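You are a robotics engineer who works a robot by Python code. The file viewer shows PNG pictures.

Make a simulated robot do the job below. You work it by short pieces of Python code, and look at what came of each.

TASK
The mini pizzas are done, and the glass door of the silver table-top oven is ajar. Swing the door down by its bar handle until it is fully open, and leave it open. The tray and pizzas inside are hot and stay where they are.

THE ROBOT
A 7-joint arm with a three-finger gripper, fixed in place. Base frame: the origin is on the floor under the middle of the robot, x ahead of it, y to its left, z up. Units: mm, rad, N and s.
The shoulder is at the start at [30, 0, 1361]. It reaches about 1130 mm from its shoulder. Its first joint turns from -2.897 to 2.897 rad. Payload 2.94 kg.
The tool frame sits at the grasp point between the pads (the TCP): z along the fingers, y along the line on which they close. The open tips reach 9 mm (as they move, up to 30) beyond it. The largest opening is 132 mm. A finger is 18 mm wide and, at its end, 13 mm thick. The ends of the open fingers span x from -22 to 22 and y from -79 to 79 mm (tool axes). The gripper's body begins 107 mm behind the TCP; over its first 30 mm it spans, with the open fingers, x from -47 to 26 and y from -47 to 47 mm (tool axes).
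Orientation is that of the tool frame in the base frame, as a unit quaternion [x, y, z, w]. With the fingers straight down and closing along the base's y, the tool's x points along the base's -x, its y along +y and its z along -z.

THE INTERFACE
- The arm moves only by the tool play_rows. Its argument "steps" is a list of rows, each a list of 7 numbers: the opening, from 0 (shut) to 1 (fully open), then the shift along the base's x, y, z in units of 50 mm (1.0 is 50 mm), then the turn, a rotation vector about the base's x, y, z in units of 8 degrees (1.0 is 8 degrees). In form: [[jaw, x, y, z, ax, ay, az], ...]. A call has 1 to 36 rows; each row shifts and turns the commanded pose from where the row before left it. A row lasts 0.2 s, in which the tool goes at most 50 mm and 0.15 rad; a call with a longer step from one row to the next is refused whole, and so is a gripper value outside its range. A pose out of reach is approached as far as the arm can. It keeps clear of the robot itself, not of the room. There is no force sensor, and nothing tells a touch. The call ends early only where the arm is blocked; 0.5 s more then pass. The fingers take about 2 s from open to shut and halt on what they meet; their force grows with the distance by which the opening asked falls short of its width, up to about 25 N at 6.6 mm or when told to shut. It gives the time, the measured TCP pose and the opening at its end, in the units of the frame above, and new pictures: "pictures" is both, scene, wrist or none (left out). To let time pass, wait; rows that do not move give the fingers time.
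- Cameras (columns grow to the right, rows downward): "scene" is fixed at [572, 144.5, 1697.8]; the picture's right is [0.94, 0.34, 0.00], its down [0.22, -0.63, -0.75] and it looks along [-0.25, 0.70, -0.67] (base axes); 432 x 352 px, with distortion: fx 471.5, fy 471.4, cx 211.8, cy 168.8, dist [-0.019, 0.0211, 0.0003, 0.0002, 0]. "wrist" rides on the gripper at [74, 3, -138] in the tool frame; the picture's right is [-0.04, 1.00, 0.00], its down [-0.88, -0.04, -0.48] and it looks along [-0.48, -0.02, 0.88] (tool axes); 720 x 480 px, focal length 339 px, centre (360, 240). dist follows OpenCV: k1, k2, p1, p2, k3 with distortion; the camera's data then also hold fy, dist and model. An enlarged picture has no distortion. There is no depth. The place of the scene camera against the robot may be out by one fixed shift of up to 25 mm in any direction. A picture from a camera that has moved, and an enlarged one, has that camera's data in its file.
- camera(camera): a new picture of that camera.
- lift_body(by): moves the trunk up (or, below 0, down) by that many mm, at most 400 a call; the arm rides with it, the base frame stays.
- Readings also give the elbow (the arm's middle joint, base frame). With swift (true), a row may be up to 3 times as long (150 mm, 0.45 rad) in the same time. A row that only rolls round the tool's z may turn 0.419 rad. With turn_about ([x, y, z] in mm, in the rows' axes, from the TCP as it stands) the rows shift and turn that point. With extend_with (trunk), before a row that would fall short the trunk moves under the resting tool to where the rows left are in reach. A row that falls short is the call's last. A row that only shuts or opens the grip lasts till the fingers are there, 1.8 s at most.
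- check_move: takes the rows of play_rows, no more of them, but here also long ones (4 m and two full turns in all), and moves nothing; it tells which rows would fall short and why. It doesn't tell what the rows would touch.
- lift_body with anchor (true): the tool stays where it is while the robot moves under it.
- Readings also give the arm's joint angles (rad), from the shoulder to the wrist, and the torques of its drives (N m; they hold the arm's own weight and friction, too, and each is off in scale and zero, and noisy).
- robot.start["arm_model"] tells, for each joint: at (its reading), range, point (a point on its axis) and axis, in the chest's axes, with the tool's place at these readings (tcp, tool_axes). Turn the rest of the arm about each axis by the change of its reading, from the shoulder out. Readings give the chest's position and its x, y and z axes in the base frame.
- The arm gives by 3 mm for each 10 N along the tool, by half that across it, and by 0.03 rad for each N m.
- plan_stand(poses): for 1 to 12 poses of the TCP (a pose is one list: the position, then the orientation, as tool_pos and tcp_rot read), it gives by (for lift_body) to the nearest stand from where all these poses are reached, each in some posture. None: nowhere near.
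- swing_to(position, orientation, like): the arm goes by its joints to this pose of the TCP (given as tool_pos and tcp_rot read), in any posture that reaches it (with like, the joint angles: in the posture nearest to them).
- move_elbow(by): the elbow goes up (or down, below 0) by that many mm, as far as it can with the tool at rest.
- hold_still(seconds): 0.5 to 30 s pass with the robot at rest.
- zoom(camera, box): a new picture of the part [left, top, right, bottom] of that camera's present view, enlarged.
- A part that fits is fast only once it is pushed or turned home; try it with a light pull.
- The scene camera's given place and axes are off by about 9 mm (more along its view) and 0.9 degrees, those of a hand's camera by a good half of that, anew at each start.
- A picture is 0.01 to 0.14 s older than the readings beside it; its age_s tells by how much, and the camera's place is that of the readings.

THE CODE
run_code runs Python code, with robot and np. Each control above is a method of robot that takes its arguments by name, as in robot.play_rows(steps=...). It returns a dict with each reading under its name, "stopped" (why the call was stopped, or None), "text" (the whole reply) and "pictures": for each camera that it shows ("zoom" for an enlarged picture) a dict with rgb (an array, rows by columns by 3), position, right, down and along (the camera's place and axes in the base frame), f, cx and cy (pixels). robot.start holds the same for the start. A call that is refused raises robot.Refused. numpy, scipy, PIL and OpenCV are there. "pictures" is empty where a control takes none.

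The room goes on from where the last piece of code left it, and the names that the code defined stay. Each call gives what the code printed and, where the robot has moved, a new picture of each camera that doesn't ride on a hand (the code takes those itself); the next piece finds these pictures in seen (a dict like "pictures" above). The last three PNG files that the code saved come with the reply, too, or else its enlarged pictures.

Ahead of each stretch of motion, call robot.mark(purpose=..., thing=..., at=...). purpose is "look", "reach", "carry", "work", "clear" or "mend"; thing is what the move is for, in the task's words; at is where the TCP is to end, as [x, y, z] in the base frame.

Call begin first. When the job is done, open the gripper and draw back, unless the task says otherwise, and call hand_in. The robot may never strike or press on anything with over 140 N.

Request:
begin()

```text
The code runs in /workdir/runs/start0.
clock: 0.0
tool_pos: [188.5, 550.8, 1390.1]
tcp_rot: [0.0, 1.0, -0.001, -0.001]
grip_width: 132.0
joint angles: [-1.288, 0.225, 0.122, 1.6, 0.0, 1.19, 1.288]
joint torques: [-0.84, -26.46, -20.78, -13.48, 0.24, -0.23, 0.26]
elbow: [76.5, 159.7, 1772.4]
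trunk travel left (down, up): [-425.0, 115.0]
chest position: [2.5, 6.3, 1360.3]
chest axes: [[1.0, 0.0004, -0.0016], [-0.0004, 1.0, -0.0048], [0.0016, 0.0048, 1.0]]
at 0 s; pictures: scene
```

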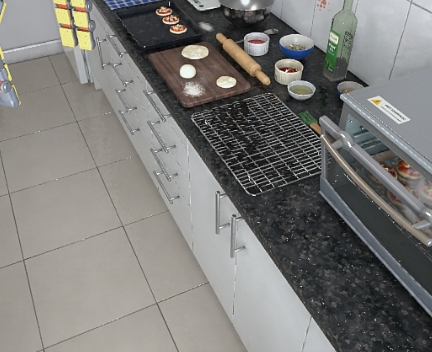

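```python
from PIL import Image
import json
print({k:v for k,v in robot.start.items() if k not in('pictures','text')})
def save(p,name,scale=1):
    im=Image.fromarray(np.asarray(p['rgb']).astype('uint8'))
    if scale!=1: im=im.resize((int(im.width*scale),int(im.height*scale)),Image.LANCZOS)
    im.save(name)
def meta(p): return {k:v for k,v in p.items() if k!='rgb'}
s0=robot.camera(camera='scene')['pictures']['scene']; print(meta(s0)); save(s0,'s0.png',2.5)
w0=robot.camera(camera='wrist')['pictures']['wrist']; print(meta(w0)); save(w0,'w0.png',1.5)
z0=robot.zoom(camera='scene',box=[290,70,432,320])['pictures']['zoom']; print(meta(z0), z0['rgb'].shape); save(z0,'z0.png')
```

```text
{'stopped': None, 'clock': 0.0, 'tool_pos': [188.5, 550.8, 1390.1], 'tcp_rot': [0.0, 1.0, -0.001, -0.001], 'grip_width': 132.0, 'joint angles': [-1.288, 0.225, 0.122, 1.6, 0.0, 1.19, 1.288], 'joint torques': [-0.84, -26.46, -20.78, -13.48, 0.24, -0.23, 0.26], 'elbow': [76.5, 159.7, 1772.4], 'trunk travel left (down, up)': [-425.0, 115.0], 'chest position': [2.5, 6.3, 1360.3], 'chest axes': [[1.0, 0.0004, -0.0016], [-0.0004, 1.0, -0.0048], [0.0016, 0.0048, 1.0]], 'arm_model': {'at': [-1.2877, 0.22567, 0.12182, 1.60029, 0.00035, 1.18997, 1.28718], 'range': [[-2.86234, 2.86234], [-1.46608, 2.05949], [-0.45379, 1.65806], [0.03491, 2.56563], [-2.86234, 2.86234], [-2.00713, 2.00713], [-3.00197, 3.00197]], 'point': [[28.1, -5.7, -176.9], [27.8, -6.5, 1.1], [41.4, 40.5, 219.3], [73.3, 150.2, 415.9], [111.8, 282.9, 406.7], [184.9, 534.0, 304.6], [185.1, 534.6, 234.6]], 'axis': [[0.0016, 0.0048, -1.0], [-0.9602, 0.2793, -0.0002], [-0.9602, 0.2793, -0.0002], [-0.9602, 0.2793, -0.0002], [0.2603, 0.8945, -0.3635], [-0.9602, 0.2794, 0.0001], [0.0023, 0.0085, -1.0]], 'slides': [False, False, False, False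, False, False, False], 'tcp': [185.5, 536.2, 36.6], 'tool_axes': [[-1.0, -0.0004, -0.0023], [-0.0004, 1.0, 0.0085], [0.0023, 0.0085, -1.0]]}}
{'position': array([ 572. ,  144.5, 1697.8]), 'right': array([0.9419, 0.336 , 0.    ]), 'down': array([ 0.2237, -0.627 , -0.7462]), 'along': array([-0.2507,  0.7028, -0.6657]), 'f': 471.5, 'cx': 211.8, 'cy': 168.8, 'fy': 471.4, 'dist': array([-0.019 ,  0.0211,  0.0003,  0.0002,  0.    ]), 'model': 'radial', 'age_s': 0.085}
{'position': array([ 115.9,  553.1, 1527.7]), 'right': array([ 0.0419,  0.9991, -0.0031]), 'down': array([ 0.8796, -0.0354,  0.4745]), 'along': array([ 0.474 , -0.0225, -0.8802]), 'f': 339.3, 'cx': 360.0, 'cy': 240.0, 'age_s': 0.069}
{'position': array([ 572. ,  144.5, 1697.8]), 'right': array([0.9419, 0.336 , 0.    ]), 'down': array([ 0.2237, -0.627 , -0.7462]), 'along': array([-0.2507,  0.7028, -0.6657]), 'f': 656.7, 'cx': 112.1, 'cy': 138.1, 'age_s': 0.085} (349, 432, 3)
at 0 s; pictures: s0.png, w0.png, z0.png
```

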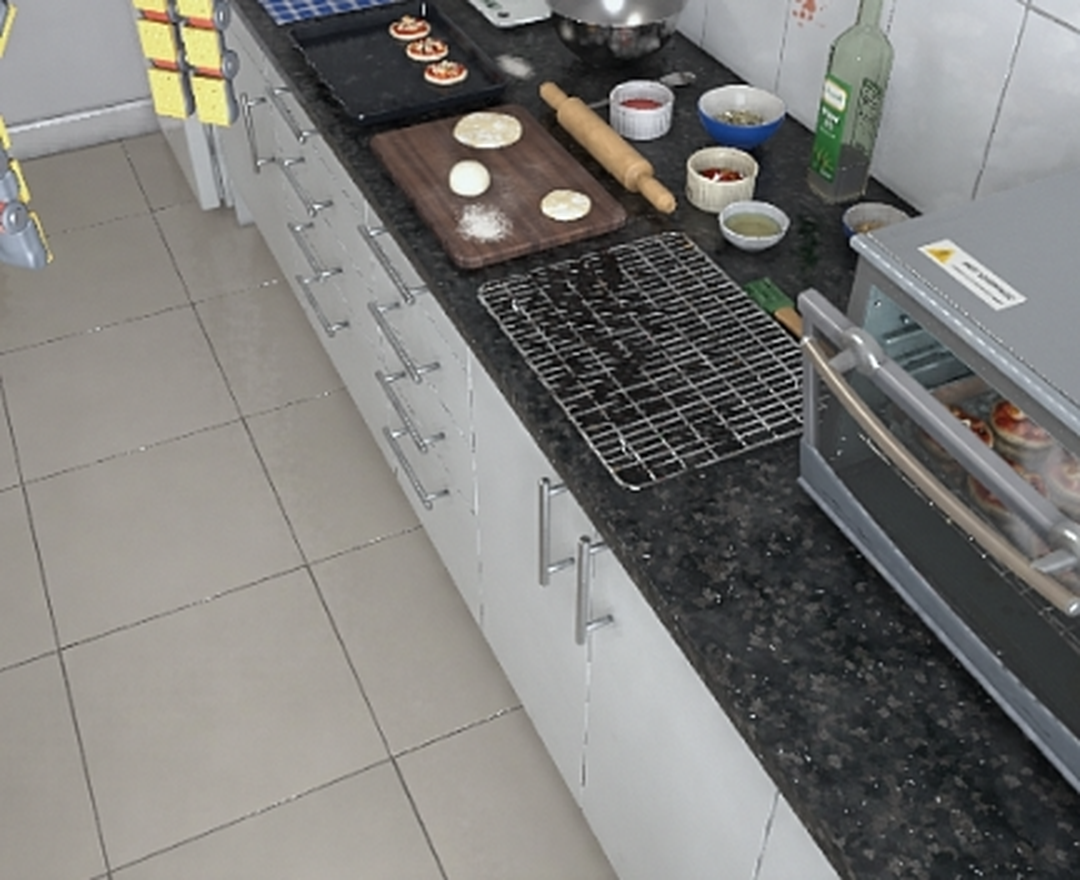

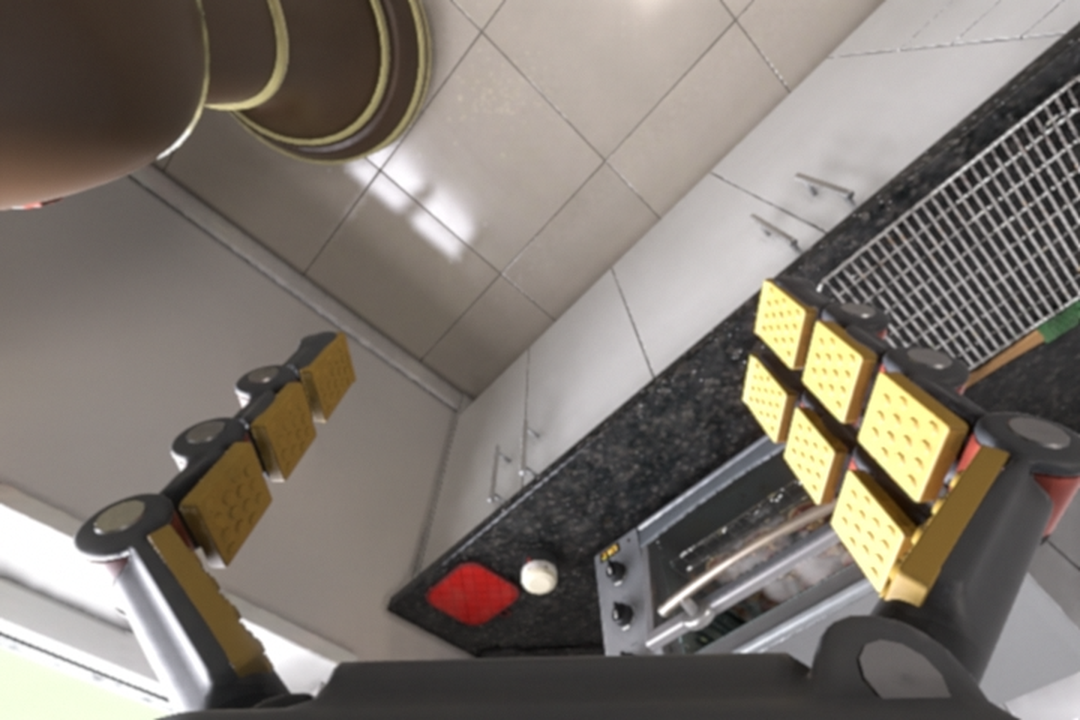

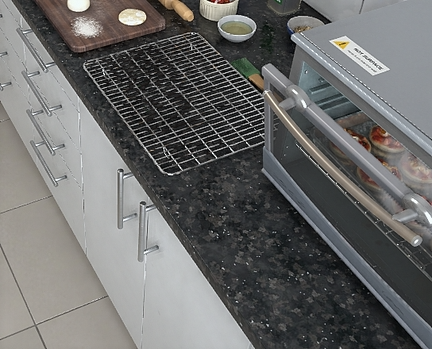

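```python
z1=robot.zoom(camera='scene',box=[310,100,432,200])['pictures']['zoom']; print(meta(z1), z1['rgb'].shape); save(z1,'z1.png',2.5)
z2=robot.zoom(camera='scene',box=[330,180,432,330])['pictures']['zoom']; print(meta(z2), z2['rgb'].shape); save(z2,'z2.png',2.5)
z3=robot.zoom(camera='wrist',box=[380,270,620,450])['pictures']['zoom']; print(meta(z3), z3['rgb'].shape); save(z3,'z3.png',1.6)
```

```text
{'position': array([ 572. ,  144.5, 1697.8]), 'right': array([0.9419, 0.336 , 0.    ]), 'down': array([ 0.2237, -0.627 , -0.7462]), 'along': array([-0.2507,  0.7028, -0.6657]), 'f': 1642.8, 'cx': -340.1, 'cy': 240.5, 'age_s': 0.085} (349, 432, 3)
{'position': array([ 572. ,  144.5, 1697.8]), 'right': array([0.9419, 0.336 , 0.    ]), 'down': array([ 0.2237, -0.627 , -0.7462]), 'along': array([-0.2507,  0.7028, -0.6657]), 'f': 1094.5, 'cx': -101.1, 'cy': -26.1, 'age_s': 0.085} (349, 432, 3)
{'position': array([ 115.9,  553.1, 1527.7]), 'right': array([ 0.0419,  0.9991, -0.0031]), 'down': array([ 0.8796, -0.0354,  0.4745]), 'along': array([ 0.474 , -0.0225, -0.8802]), 'f': 904.8, 'cx': -13.3, 'cy': -80.0, 'age_s': 0.069} (480, 720, 3)
at 0 s; pictures: z1.png, z2.png, z3.png
```

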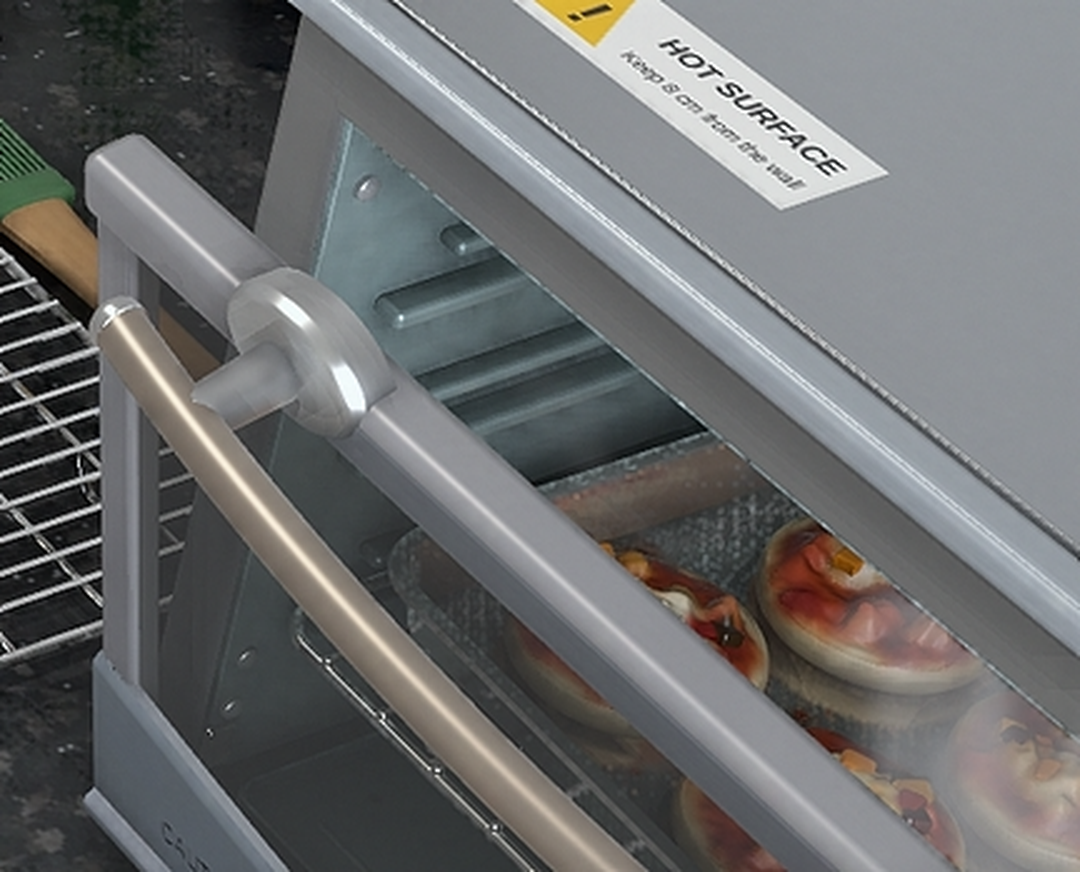

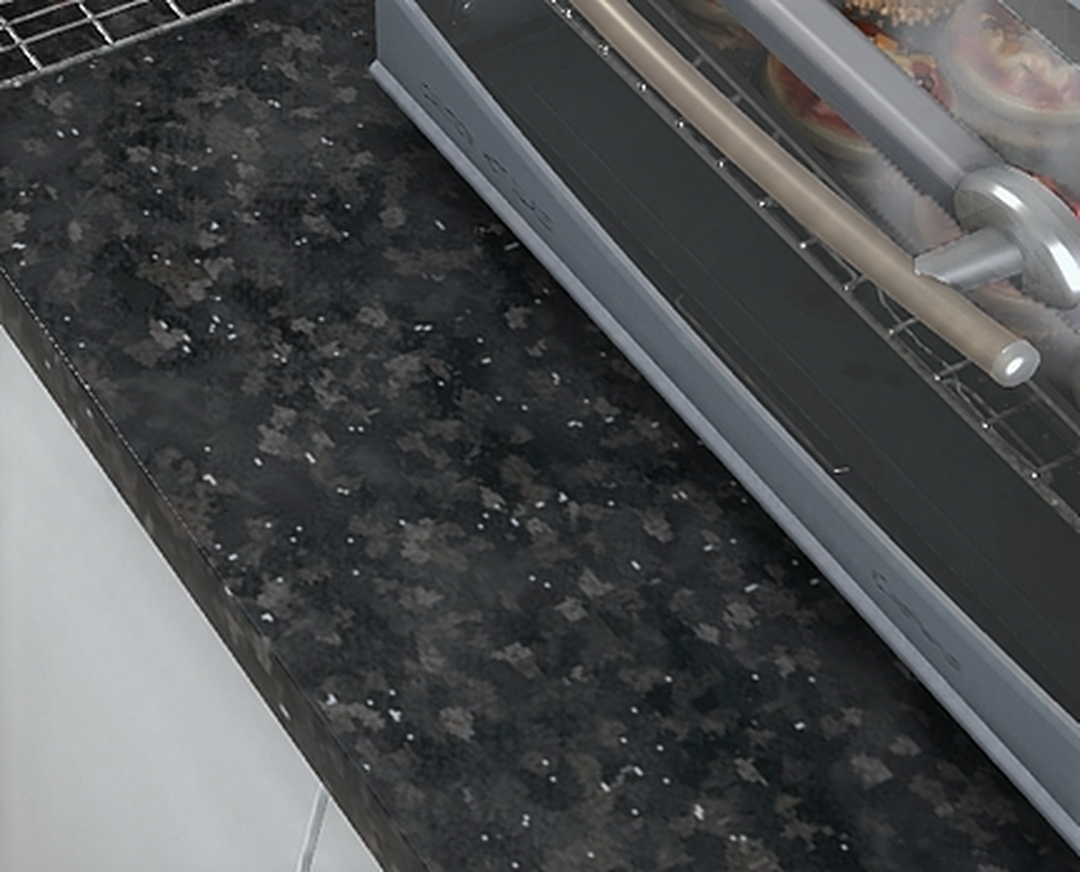

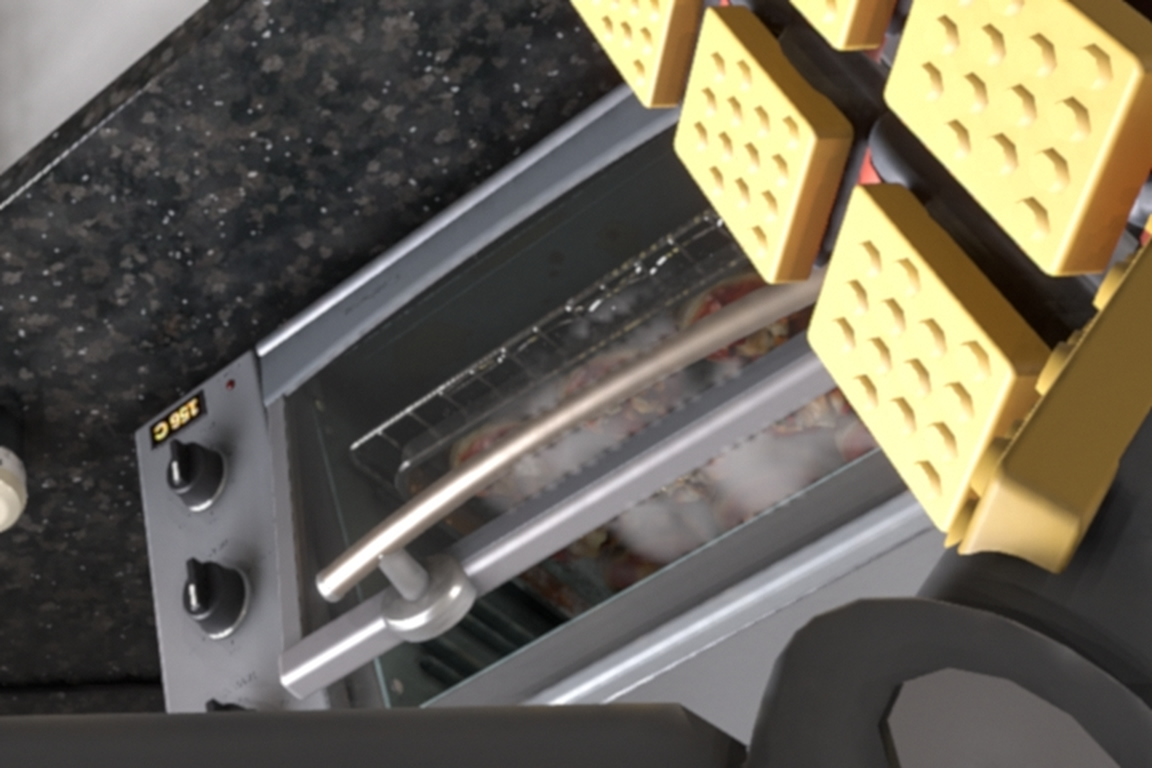

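```python
import cv2
def ray(p,u,v,scale=1):
    u=(u+0.5)/scale-0.5; v=(v+0.5)/scale-0.5
    x=(u-p['cx'])/p['f']; y=(v-p['cy'])/p.get('fy',p['f'])
    if 'dist' in p and p['dist'] is not None:
        x,y=cv2.undistortPoints(np.array([[[x,y]]],float),np.eye(3),np.array(p['dist'],float))[0,0]
    d=x*np.array(p['right'])+y*np.array(p['down'])+np.array(p['along'])
    return np.array(p['position'],float), d/np.linalg.norm(d)
def tri(*rs):
    A=np.zeros((3,3));b=np.zeros(3)
    for o,d in rs:
        M=np.eye(3)-np.outer(d,d);A+=M;b+=M@o
    X=np.linalg.solve(A,b)
    return X.round(1),[round(float(np.linalg.norm(np.cross(X-o,d))),1) for o,d in rs]
def onz(r,z):
    o,d=r; return o+d*(z-o[2])/d[2]
def proj(p,X,scale=1):
    q=np.array(X,float)-p['position']; z=q@p['along']
    return np.array([(p['cx']+p['f']*(q@p['right'])/z+.5)*scale-.5,(p['cy']+p.get('fy',p['f'])*(q@p['down'])/z+.5)*scale-.5])
print('end',tri(ray(z2,1018,362,2.5),ray(z3,328,586,1.6)))
print('post',tri(ray(z2,920,266,2.5),ray(z3,385,557,1.6)))
print('postbase',tri(ray(z2,1005,250,2.5),ray(z3,415,585,1.6)))
z4=robot.zoom(camera='scene',box=[180,150,300,290])['pictures']['zoom']; print(meta(z4), z4['rgb'].shape); save(z4,'z4.png',2.5)
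z5=robot.zoom(camera='wrist',box=[480,90,640,210])['pictures']['zoom']; print(meta(z5), z5['rgb'].shape); save(z5,'z5.png',1.6)
z6=robot.zoom(camera='wrist',box=[560,130,720,290])['pictures']['zoom']; print(meta(z6), z6['rgb'].shape); save(z6,'z6.png',1.6)
```

```text
end (array([ 729.5,  695.9, 1110.1]), [15.8, 15.8])
post (array([ 702.4,  717.8, 1115.5]), [15.5, 15.5])
postbase (array([ 725.2,  733.8, 1113.6]), [15.5, 15.5])
{'position': array([ 572. ,  144.5, 1697.8]), 'right': array([0.9419, 0.336 , 0.    ]), 'down': array([ 0.2237, -0.627 , -0.7462]), 'along': array([-0.2507,  0.7028, -0.6657]), 'f': 1175.0, 'cx': 145.5, 'cy': 46.8, 'age_s': 0.085} (349, 432, 3)
{'position': array([ 115.9,  553.1, 1527.7]), 'right': array([ 0.0419,  0.9991, -0.0031]), 'down': array([ 0.8796, -0.0354,  0.4745]), 'along': array([ 0.474 , -0.0225, -0.8802]), 'f': 1357.2, 'cx': -440.0, 'cy': 600.0, 'age_s': 0.069} (480, 720, 3)
{'position': array([ 115.9,  553.1, 1527.7]), 'right': array([ 0.0419,  0.9991, -0.0031]), 'down': array([ 0.8796, -0.0354,  0.4745]), 'along': array([ 0.474 , -0.0225, -0.8802]), 'f': 1017.9, 'cx': -360.0, 'cy': 330.0, 'age_s': 0.069} (480, 720, 3)
at 0 s; pictures: z4.png, z5.png, z6.png
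```

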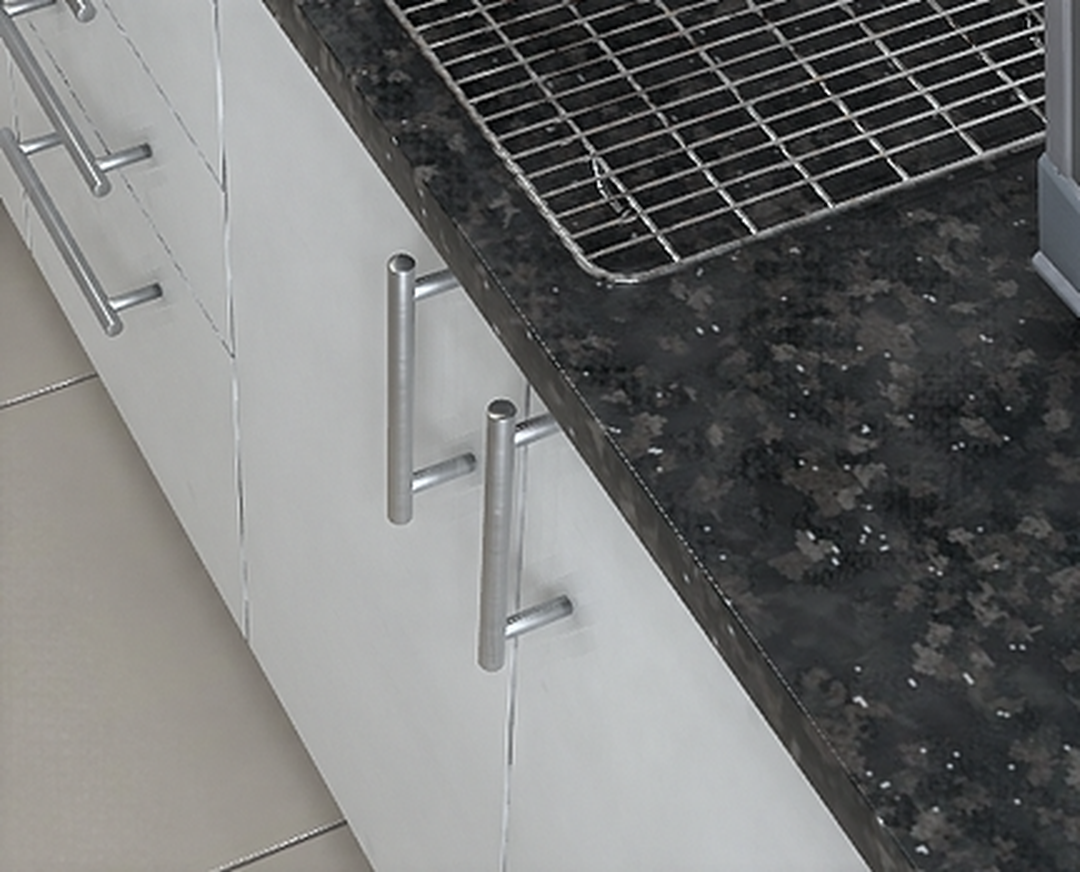

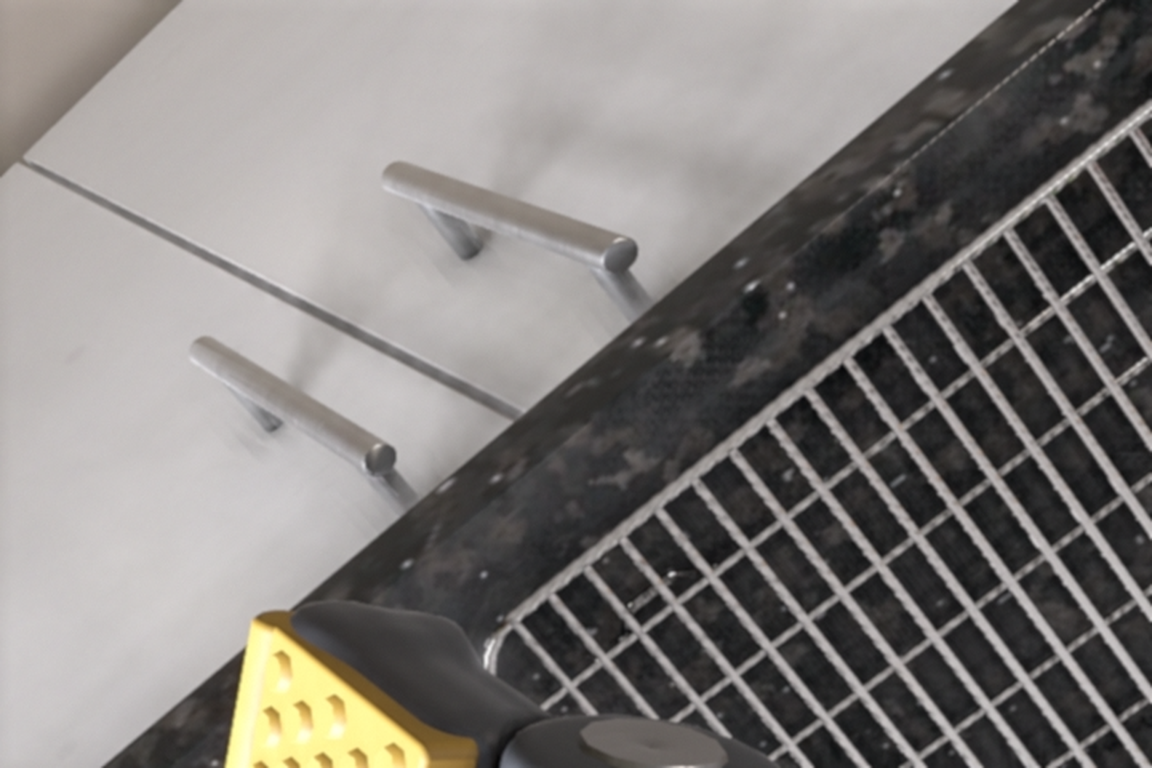

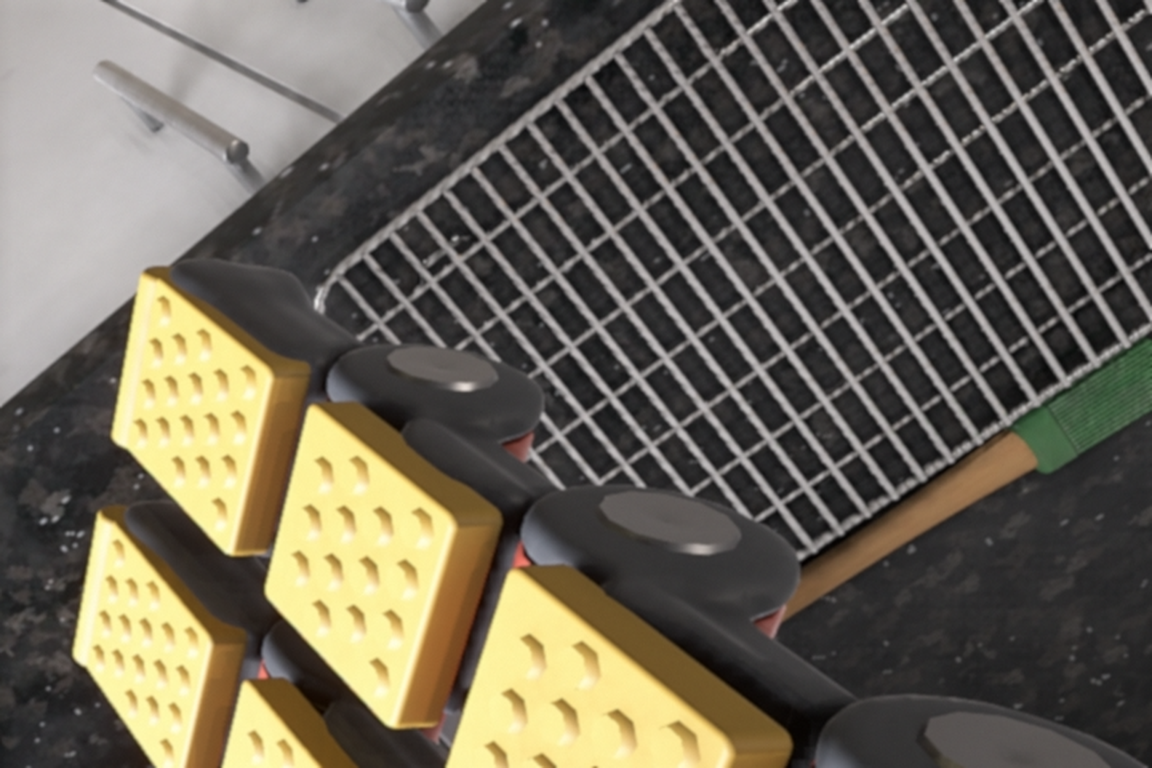

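```python
z7=robot.zoom(camera='scene',box=[0,0,120,115])['pictures']['zoom']; print(meta(z7), z7['rgb'].shape); save(z7,'z7.png',2.5)
z8=robot.zoom(camera='scene',box=[0,180,230,352])['pictures']['zoom']; print(meta(z8), z8['rgb'].shape); save(z8,'z8.png',2.5)
z9=robot.zoom(camera='wrist',box=[290,0,590,200])['pictures']['zoom']; print(meta(z9), z9['rgb'].shape); save(z9,'z9.png',1.6)
for a in [(305,566),(393,757),(60,650),(241,417)]: print(onz(ray(s0,*a,2.5),0))
for a in [(735,18),(605,160),(483,33),(501,274)]: print(onz(ray(w0,*a,1.5),0))
```

```text
{'position': array([ 572. ,  144.5, 1697.8]), 'right': array([0.9419, 0.336 , 0.    ]), 'down': array([ 0.2237, -0.627 , -0.7462]), 'along': array([-0.2507,  0.7028, -0.6657]), 'f': 1423.5, 'cx': 675.8, 'cy': 511.9, 'age_s': 0.085} (349, 432, 3)
{'position': array([ 572. ,  144.5, 1697.8]), 'right': array([0.9419, 0.336 , 0.    ]), 'down': array([ 0.2237, -0.627 , -0.7462]), 'along': array([-0.2507,  0.7028, -0.6657]), 'f': 882.2, 'cx': 397.8, 'cy': 1.8, 'age_s': 0.085} (349, 432, 3)
{'position': array([ 115.9,  553.1, 1527.7]), 'right': array([ 0.0419,  0.9991, -0.0031]), 'down': array([ 0.8796, -0.0354,  0.4745]), 'along': array([ 0.474 , -0.0225, -0.8802]), 'f': 814.3, 'cx': 168.0, 'cy': 576.0, 'age_s': 0.069} (480, 720, 3)
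[-333.94113809 1406.40239957    0.        ]
[  -2.58831847 1083.77941535    0.        ]
[-652.90243167 1081.70577485    0.        ]
[-6.67186597e+02  1.74300772e+03 -2.27373675e-13]
[ -13.22324956 1041.27807479    0.        ]
[306.62564479 722.77121521   0.        ]
[ -8.23902352 408.54464675   0.        ]
[627.64931398 404.28495924   0.        ]
at 0 s; pictures: z7.png, z8.png, z9.png
```

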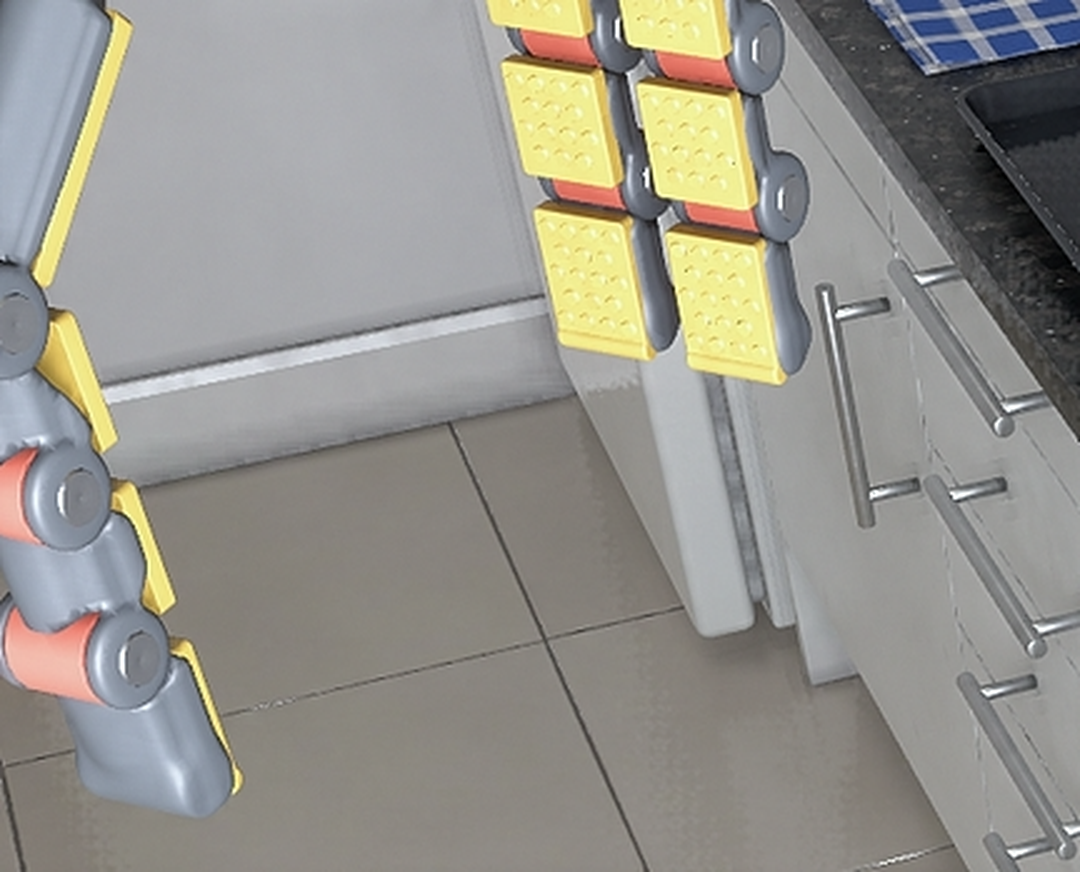

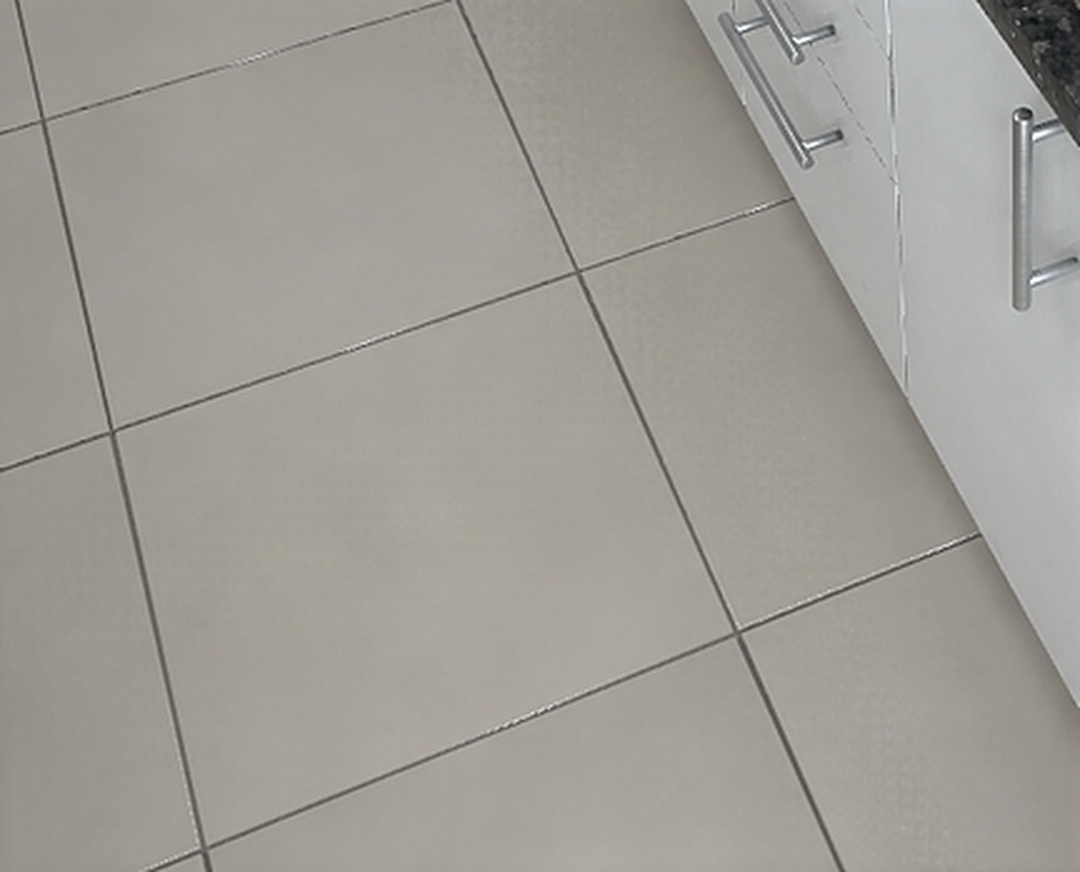

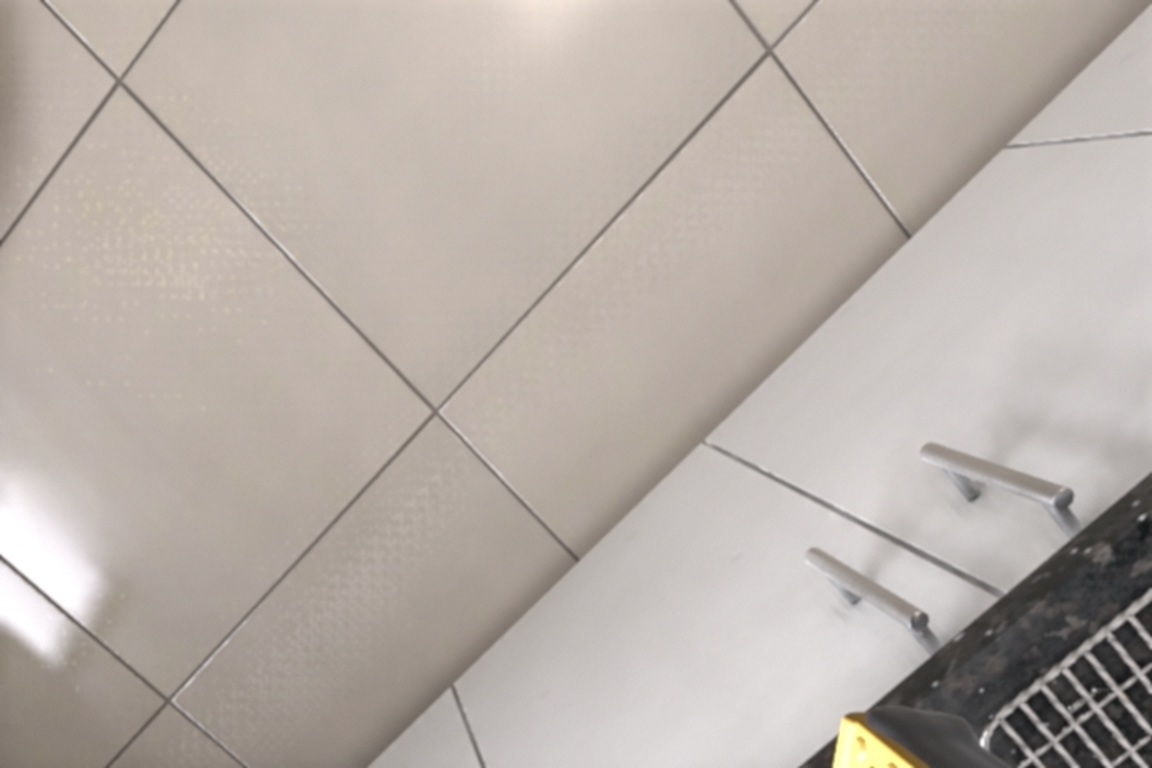

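```python
from scipy.optimize import least_squares
from scipy.spatial.transform import Rotation as Rot
def adj(p,dp,dr):
    R=Rot.from_rotvec(dr).as_matrix(); q=dict(p)
    q['position']=np.array(p['position'])+dp
    for k in('right','down','along'): q[k]=R@np.array(p[k])
    return q
S=2.5;W=1.6
pairs={
'end':((z2,1018,362),(z3,328,586)),
'post':((z2,920,266),(z3,385,557)),
'At':((z4,402,263),(z5,620,254)),'Bt':((z4,502,408),(z5,379,458)),
'Ab':((z4,399,517),(z5,396,177)),'Bb':((z4,491,663),(z5,203,350)),
'Ap':((z4,470,463),(z5,470,245)),'Bp':((z4,567,605),(z5,272,422)),
'rack':((z4,612,280),(z5,492,645)),
'f1':((z7,560,345),(z6,145,272)),'f2':((z7,650,358),(z6,113,440)),'f3':((z7,537,206),(z6,272,375)),'f4':((z7,630,216),(z6,232,553)),
'f5':((z7,686,370),(z6,100,512)),'f6':((z7,781,381),(z6,75,658)),'f7':((z7,668,228),(z6,215,632)),
'doorgap':((z8,907,397),(z9,1005,147)),
}
tiles_s=[(z8,579,271,-1,0),(z8,737,632,0,0),(z8,112,432,-1,-1),(z8,204,850,0,-1),(z8,44,121,-2,-1),(z7,545,639,-4,0)]
tiles_w=[(z9,770,52,0,0),(z9,437,411,1,0),(z9,172,700,2,0),(z9,120,81,1,-1)]
names=list(pairs)
X0=np.array([tri(ray(*a,S),ray(*b,W))[0] for a,b in pairs.values()])
def res(x,verbose=False):
    sp,sr,wp,wr=x[0:3],x[3:6],x[6:9],x[9:12]; tx,ty,ta,ts=x[12:16]; X=x[16:].reshape(-1,3)
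    r=[sp/14,sr/np.radians(.6),wp/3,wr/np.radians(.35)]
    def e(p,u,v,P,sc,dp,dr,sig=0.0012):
        q=adj(p,dp,dr); return (proj(q,P,sc)-[u,v])/(p['f']*sc)/sig
    for (a,b),P,n in zip(pairs.values(),X,names):
        r.append(e(*a,P,S,sp,sr)); r.append(e(*b,P,W,wp,wr,0.005 if n[0]=='f' else 0.0015))
    ei=np.array([np.cos(ta),np.sin(ta),0]); ej=np.array([-np.sin(ta),np.cos(ta),0])
    for p,u,v,i,j in tiles_s: r.append(e(p,u,v,np.array([tx,ty,0])+ts*(i*ei+j*ej),S,sp,sr,0.0007))
    for p,u,v,i,j in tiles_w: r.append(e(p,u,v,np.array([tx,ty,0])+ts*(i*ei+j*ej),W,wp,wr,0.0007))
    D=dict(zip(names,X))
    r.append((D['At']-D['Ab'])[:2]/1.5); r.append((D['Bt']-D['Bb'])[:2]/1.5); r.append([(D['At']-D['Bt'])[2]/1.])
    r.append((D['f1']-[188.5-22,550.8+66,1390.1-9])/2.5); r.append((D['f6']-[188.5+22,550.8+66,1390.1-9])/2.5)
    return np.concatenate(r)
x0=np.concatenate([np.zeros(12),[-10,1050,-np.pi/4,450],X0.ravel()])
sol=least_squares(res,x0,x_scale='jac',loss='soft_l1')
x=sol.x; print('cost',sol.cost); print(x[:3],np.degrees(x[3:6]),x[6:9],np.degrees(x[9:12]),x[12:14],np.degrees(x[14]),x[15])
for n,P in zip(names,x[16:].reshape(-1,3)): print(n,P.round(1))
print(sol.fun.round(1))
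CS=lambda p:adj(p,x[0:3],x[3:6]); CW=lambda p:adj(p,x[6:9],x[9:12])
```

```text
cost 10.543585595739241
[-25.89902968   1.13894501 -17.8923642 ] [-0.83431913 -0.00886264 -0.14433517] [-3.48084474 -2.31041971  3.0889488 ] [0.03324581 0.07968705 0.11602198] [ -15.63469113 1043.52251416] -45.04924653355521 451.20168533691765
end [ 706.1  682.5 1111.1]
post [ 679.7  703.9 1116.2]
At [263.4 979.5 788.8]
Bt [328.8 913.8 788.9]
Ab [263.5 979.5 621.6]
Bb [328.9 913.8 621.6]
Ap [ 288.1 1006.5  638.5]
Bp [354.9 938.9 642.3]
rack [368.1 922.9 868. ]
f1 [ 167.5  617.5 1380.2]
f2 [ 185.6  617.5 1380.4]
f3 [ 168.2  619.  1405.1]
f4 [ 185.6  619.5 1405.1]
f5 [ 193.4  617.  1380.2]
f6 [ 211.6  617.4 1380.7]
f7 [ 193.6  619.2 1404.9]
doorgap [  79.2 1216.4  156.1]
[-1.8  0.1 -1.3 -1.4 -0.  -0.2 -1.2 -0.8  1.   0.1  0.2  0.3 -0.2  0.3
  0.3  0.3  0.  -0.1 -0.  -0.  -0.1 -0.2 -0.1  0.1 -0.1  0.3  0.2  0.1
  0.4 -0.4 -0.3 -0.3  0.2 -0.2 -0.2 -0.2 -0.1  0.1  0.1  0.1 -0.2  0.2
  0.2  0.2 -0.   0.   0.   0.   0.2 -0.5 -0.5 -0.3  0.1 -0.1 -0.1 -0.1
 -0.   0.1  0.   0.  -0.6  0.9  0.7  0.6  0.5 -0.6 -0.7 -0.6 -0.  -0.2
 -0.1 -0.1 -0.1  0.2  0.2  0.2 -0.1  0.1  0.1  0.1 -0.7  0.2  0.1  0.5
  0.3 -0.1  0.5 -0.2 -0.3 -0.3 -0.   0.2  0.  -1.  -0.1  0.3 -2.6  0.2
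  1.4  0.3 -0.1  0.  -0.1  0.  -0.1  0.4  0.3 -0.4  0.4  0.2 -0.2]
at 0 s; pictures: none, as the robot has not moved
```

```python
np.set_printoptions(suppress=True,precision=3)
Z1,Z2,Z3,Z4,Z5=CS(z1),CS(z2),CW(z3),CS(z4),CW(z5)
Rend=np.array([706.1,682.5,1111.1]); Lend=onz(ray(Z1,114,313,S),1111.1); print('Lend',Lend,np.linalg.norm(Lend-Rend),np.degrees(np.arctan2(*(Rend-Lend)[[1,0]])))
Lp=onz(ray(Z1,195,397,S),1116.2);Rp=np.array([679.7,703.9,1116.2]); print('Lpost',Lp,np.linalg.norm(Lp-Rp),np.degrees(np.arctan2(*(Rp-Lp)[[1,0]])))
def plane(p,a,b,sc):
    o,d1=ray(p,*a,sc);_,d2=ray(p,*b,sc);n=np.cross(d1,d2);n/=np.linalg.norm(n);return o,n
def hitplane(r,pl):
    o,d=r;return o+d*((pl[0]-o)@pl[1])/(d@pl[1])
def hdir(pl):
    d=np.cross(pl[1],[0,0,1]);return np.degrees(np.arctan2(d[1],d[0]))
# bottom lip of door
pl=plane(Z2,(372,68),(1079,848),S);print('lip dir',hdir(pl))
for a in[(258,347),(440,213),(622,86)]:print('lip',hitplane(ray(Z3,*a,W),pl))
print(hdir(plane(Z3,(258,347),(622,86),W)))
# counter edge top
pl=plane(Z4,(500,292),(915,868),S);print('counter dir',hdir(pl))
for a in[(1105,2),(880,180)]:print('counter',hitplane(ray(Z5,*a,W),pl))
for a in[(0,208),(170,68)]:print('counter',hitplane(ray(Z3,*a,W),pl))
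```

```text
Lend [ 506.697  888.852 1111.1  ] 286.95392386942643 -45.981201549724126
Lpost [ 528.345  859.041 1116.2  ] 216.74174749953713 -45.70775323864999
lip dir 134.90418701753103
lip [793.691 692.866 887.587]
lip [703.499 797.531 873.476]
lip [608.624 884.869 881.298]
-44.832879261559135
counter dir 135.2822093486765
counter [ 180.752 1031.098  896.01 ]
counter [227.225 996.149 879.443]
counter [706.53  538.154 854.576]
counter [600.827 637.661 862.3  ]
at 0 s; pictures: none, as the robot has not moved
```

```python
za=robot.zoom(camera='scene',box=[300,155,370,215])['pictures']['zoom']; print(meta(za), za['rgb'].shape); save(za,'za.png',2.5)
zb=robot.zoom(camera='wrist',box=[385,325,505,405])['pictures']['zoom']; print(meta(zb), zb['rgb'].shape); save(zb,'zb.png',1.6)
zc=robot.zoom(camera='wrist',box=[400,365,520,445])['pictures']['zoom']; print(meta(zc), zc['rgb'].shape); save(zc,'zc.png',1.6)
```

```text
{'position': array([ 572. ,  144.5, 1697.8]), 'right': array([0.942, 0.336, 0.   ]), 'down': array([ 0.224, -0.627, -0.746]), 'along': array([-0.251,  0.703, -0.666]), 'f': 2741.0, 'cx': -501.1, 'cy': 80.3, 'age_s': 0.085} (349, 432, 3)
{'position': array([ 115.9,  553.1, 1527.7]), 'right': array([ 0.042,  0.999, -0.003]), 'down': array([ 0.88 , -0.035,  0.474]), 'along': array([ 0.474, -0.022, -0.88 ]), 'f': 2035.8, 'cx': -150.0, 'cy': -510.0, 'age_s': 0.069} (480, 720, 3)
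{'position': array([ 115.9,  553.1, 1527.7]), 'right': array([ 0.042,  0.999, -0.003]), 'down': array([ 0.88 , -0.035,  0.474]), 'along': array([ 0.474, -0.022, -0.88 ]), 'f': 2035.8, 'cx': -240.0, 'cy': -750.0, 'age_s': 0.069} (480, 720, 3)
at 0 s; pictures: za.png, zb.png, zc.png
```

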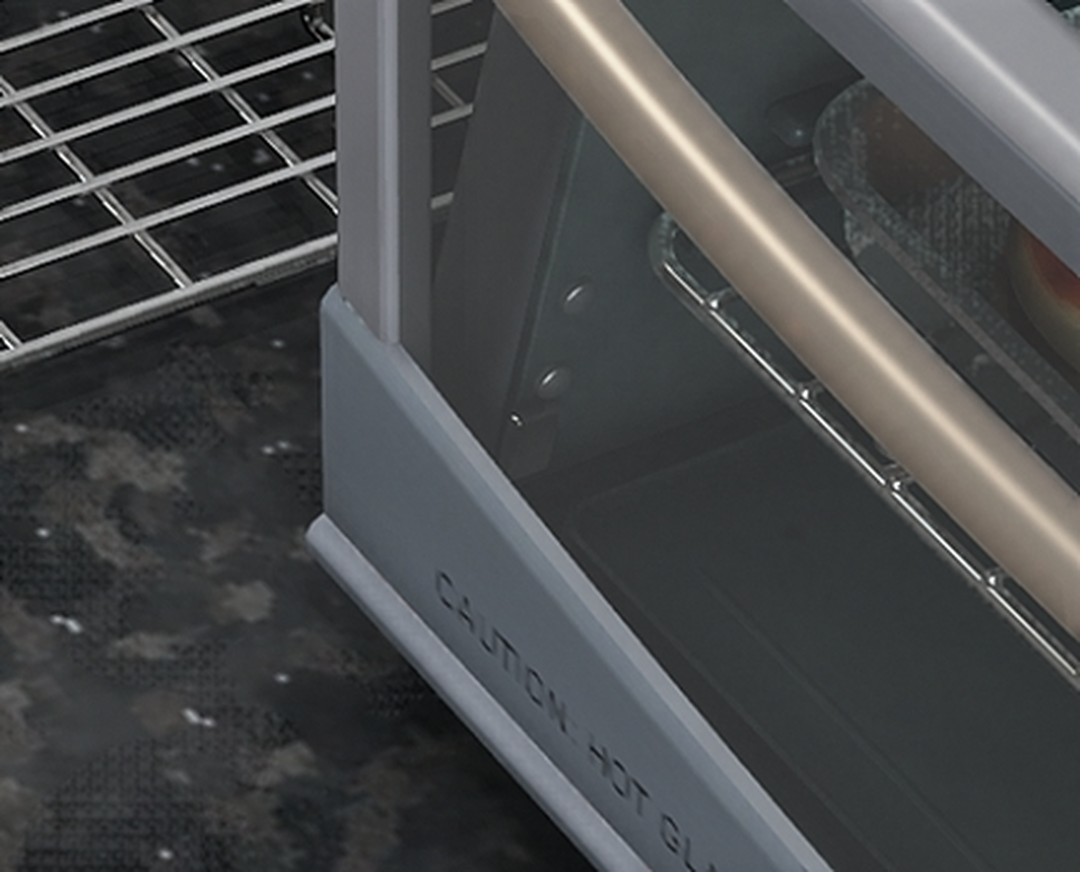

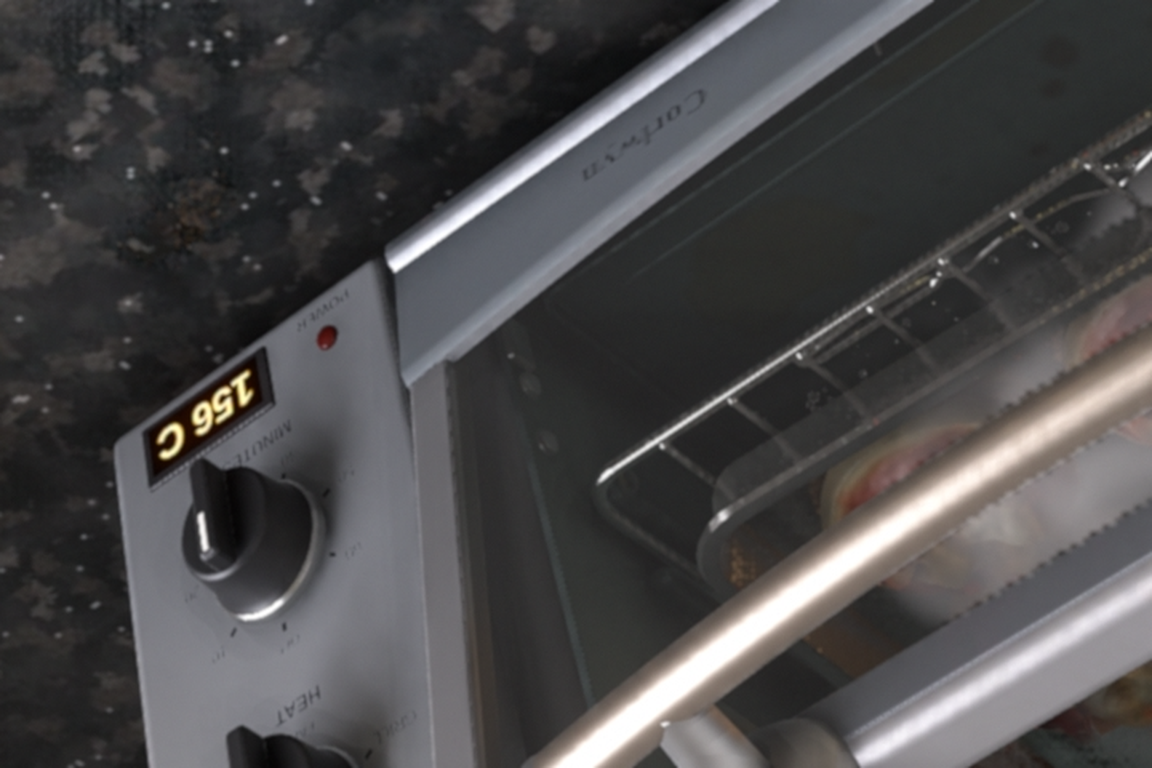

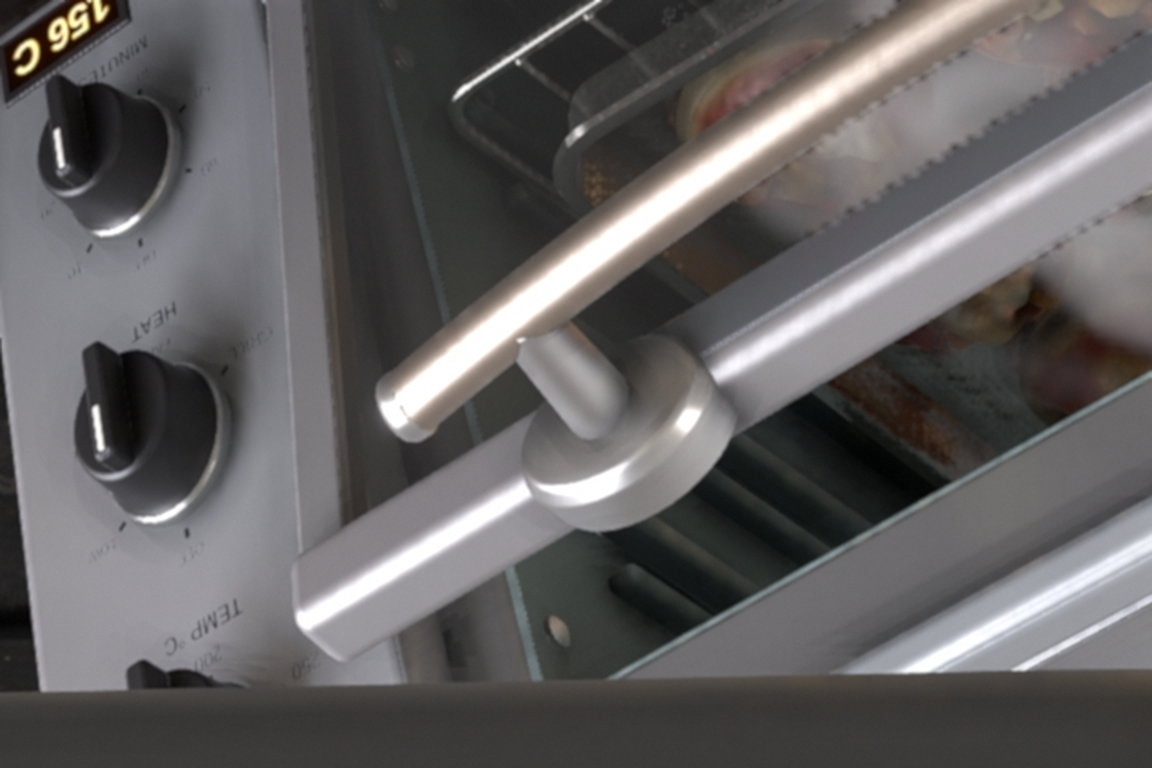

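```python
ZA,ZB,ZC=CS(za),CW(zb),CW(zc)
# name: list of (cam,u,v,scale,side)
obs={
'barend':[(Z1,114,313,S,-1),(ZC,400,408,W,1),(Z2,1018,362,S,1)],
'posttip':[(Z1,195,398,S,-1),(ZC,522,342,W,1),(Z2,918,266,S,1)],
'lip':[(ZA,315,530,S,-1),(ZB,392,258,W,1)],
'railtop':[(ZA,327,300,S,-1),(ZB,406,380,W,1)],
'topfront':[(Z1,90,163,S,-1),(ZC,299,618,W,1)],
'topback':[(Z1,135,135,S,-1),(ZC,340,660,W,1)],
'toplow':[(Z1,88,205,S,-1),(ZC,296,565,W,1)],
'rivT':[(Z1,368,187,S,-1),(ZC,558,630,W,1)],
'riv1':[(ZA,578,298,S,-1),(ZB,547,440,W,1)],
'riv2':[(ZA,553,383,S,-1),(ZB,531,385,W,1)],
'C':[(Z2,880,582,S,1),(ZB,692,102,W,1)],
'n':[(Z2,953,662,S,1),(ZB,590,172,W,1)],
}
on=list(obs)
def fr(psi): return np.array([np.cos(psi),np.sin(psi),0]),np.array([-np.sin(psi),np.cos(psi),0])
O0=np.array([606.4,785.7,0])
def res2(y):
    e,n=fr(y[0]);O=O0+e*y[1];r=[]
    for k,P in zip(on,y[2:].reshape(-1,3)):
        for p,u,v,sc,sd in obs[k]:
            r.append((proj(p,O+sd*P[0]*e+P[1]*n+[0,0,P[2]],sc)-[u,v])/(p['f']*sc)/0.001)
    # lip direction
    P=y[2:].reshape(-1,3)[on.index('lip')]
    for p,a,sc in[(Z2,(1079,838),S),(Z3,(625,93),W)]:
        o,d=ray(p,*a,sc);Q=O+P[1]*n+[0,0,P[2]];nn=np.cross(d,e);r.append([(Q-o)@nn/np.linalg.norm(nn)/1.5])
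    return np.concatenate(r)
y0=np.concatenate([[-np.pi/4,0],np.tile([150,50,1000.],len(on))])
s2=least_squares(res2,y0,x_scale='jac');y=s2.x
print(np.degrees(y[0]),y[1],s2.cost);print(s2.fun.round(1))
for k,P in zip(on,y[2:].reshape(-1,3)):print(k,P.round(1))
E,N=fr(y[0]);O=O0+E*y[1];print(O,E,N)
def loc(P): P=np.array(P)-O; return np.array([P@E,P@N,P[2]])
def wor(a,b,c): return O+a*E+b*N+np.array([0,0,c])
# bar centre line points
for p,a,sc in[(Z1,(450,727),S),(Z1,(600,862),S),(Z2,(700,105),S),(Z3,(640,372),W),(Z3,(700,338),W),(Z3,(560,418),W)]:
    print(loc(onz(ray(p,*a,sc),1108)))
print('rack',loc([368.1,922.9,868]),'cabhandle',loc([328.8,913.8,788.9]), loc([354.9,938.9,642]))
print('tool',loc([188.5,550.8,1390.1]),'shoulder',loc([30,0,1361]))
```

```text
-45.33206354781618 3.934802865134196 32.89498761958438
[ 0.5  3.9 -1.   2.5 -0.1 -0.1 -0.1  2.1 -0.3  1.4 -0.  -0.   0.6 -1.1
  0.2 -0.3 -0.4  2.7 -0.1  2.  -0.1 -2.   0.3 -1.3 -0.1 -1.8  0.3 -1.1
 -0.  -2.2  0.3 -1.4 -0.  -0.7  0.1 -0.4  0.1 -1.   0.1 -0.8  0.2 -1.4
  0.1 -1.1  0.2 -0.3 -0.2 -0.2  0.1 -0.2 -0.1 -0.1  0.8  0.4]
barend [ 140.4   -3.2 1113.3]
posttip [ 106.6   -7.6 1118.1]
lip [191.2  65.5 892.4]
railtop [190.2  56.9 942.1]
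topfront [ 190.8   23.8 1118.6]
topback [ 191.    35.7 1122.4]
toplow [ 189.3   24.3 1107.6]
rivT [ 174.2   94.3 1098.6]
riv1 [175.1  93.2 946.3]
riv2 [174.7  92.  929.2]
C [ 93.3  66.  907.8]
n [126.9  66.  907.7]
[609.166 782.902   0.   ] [ 0.703 -0.711  0.   ] [0.711 0.703 0.   ]
[ -12.023  -12.189 1108.   ]
[  30.267   -9.826 1108.   ]
[  27.387  -12.415 1108.   ]
[ -32.577   -8.762 1108.   ]
[ -60.04    -7.216 1108.   ]
[   5.64   -10.576 1108.   ]
rack [-269.035  -73.026  868.   ] cabhandle [-290.191 -107.373  788.9  ] [-289.693  -71.166  642.   ]
tool [-130.658 -462.342 1390.1  ] shoulder [ 149.642 -962.276 1361.   ]
at 0 s; pictures: none, as the robot has not moved
```

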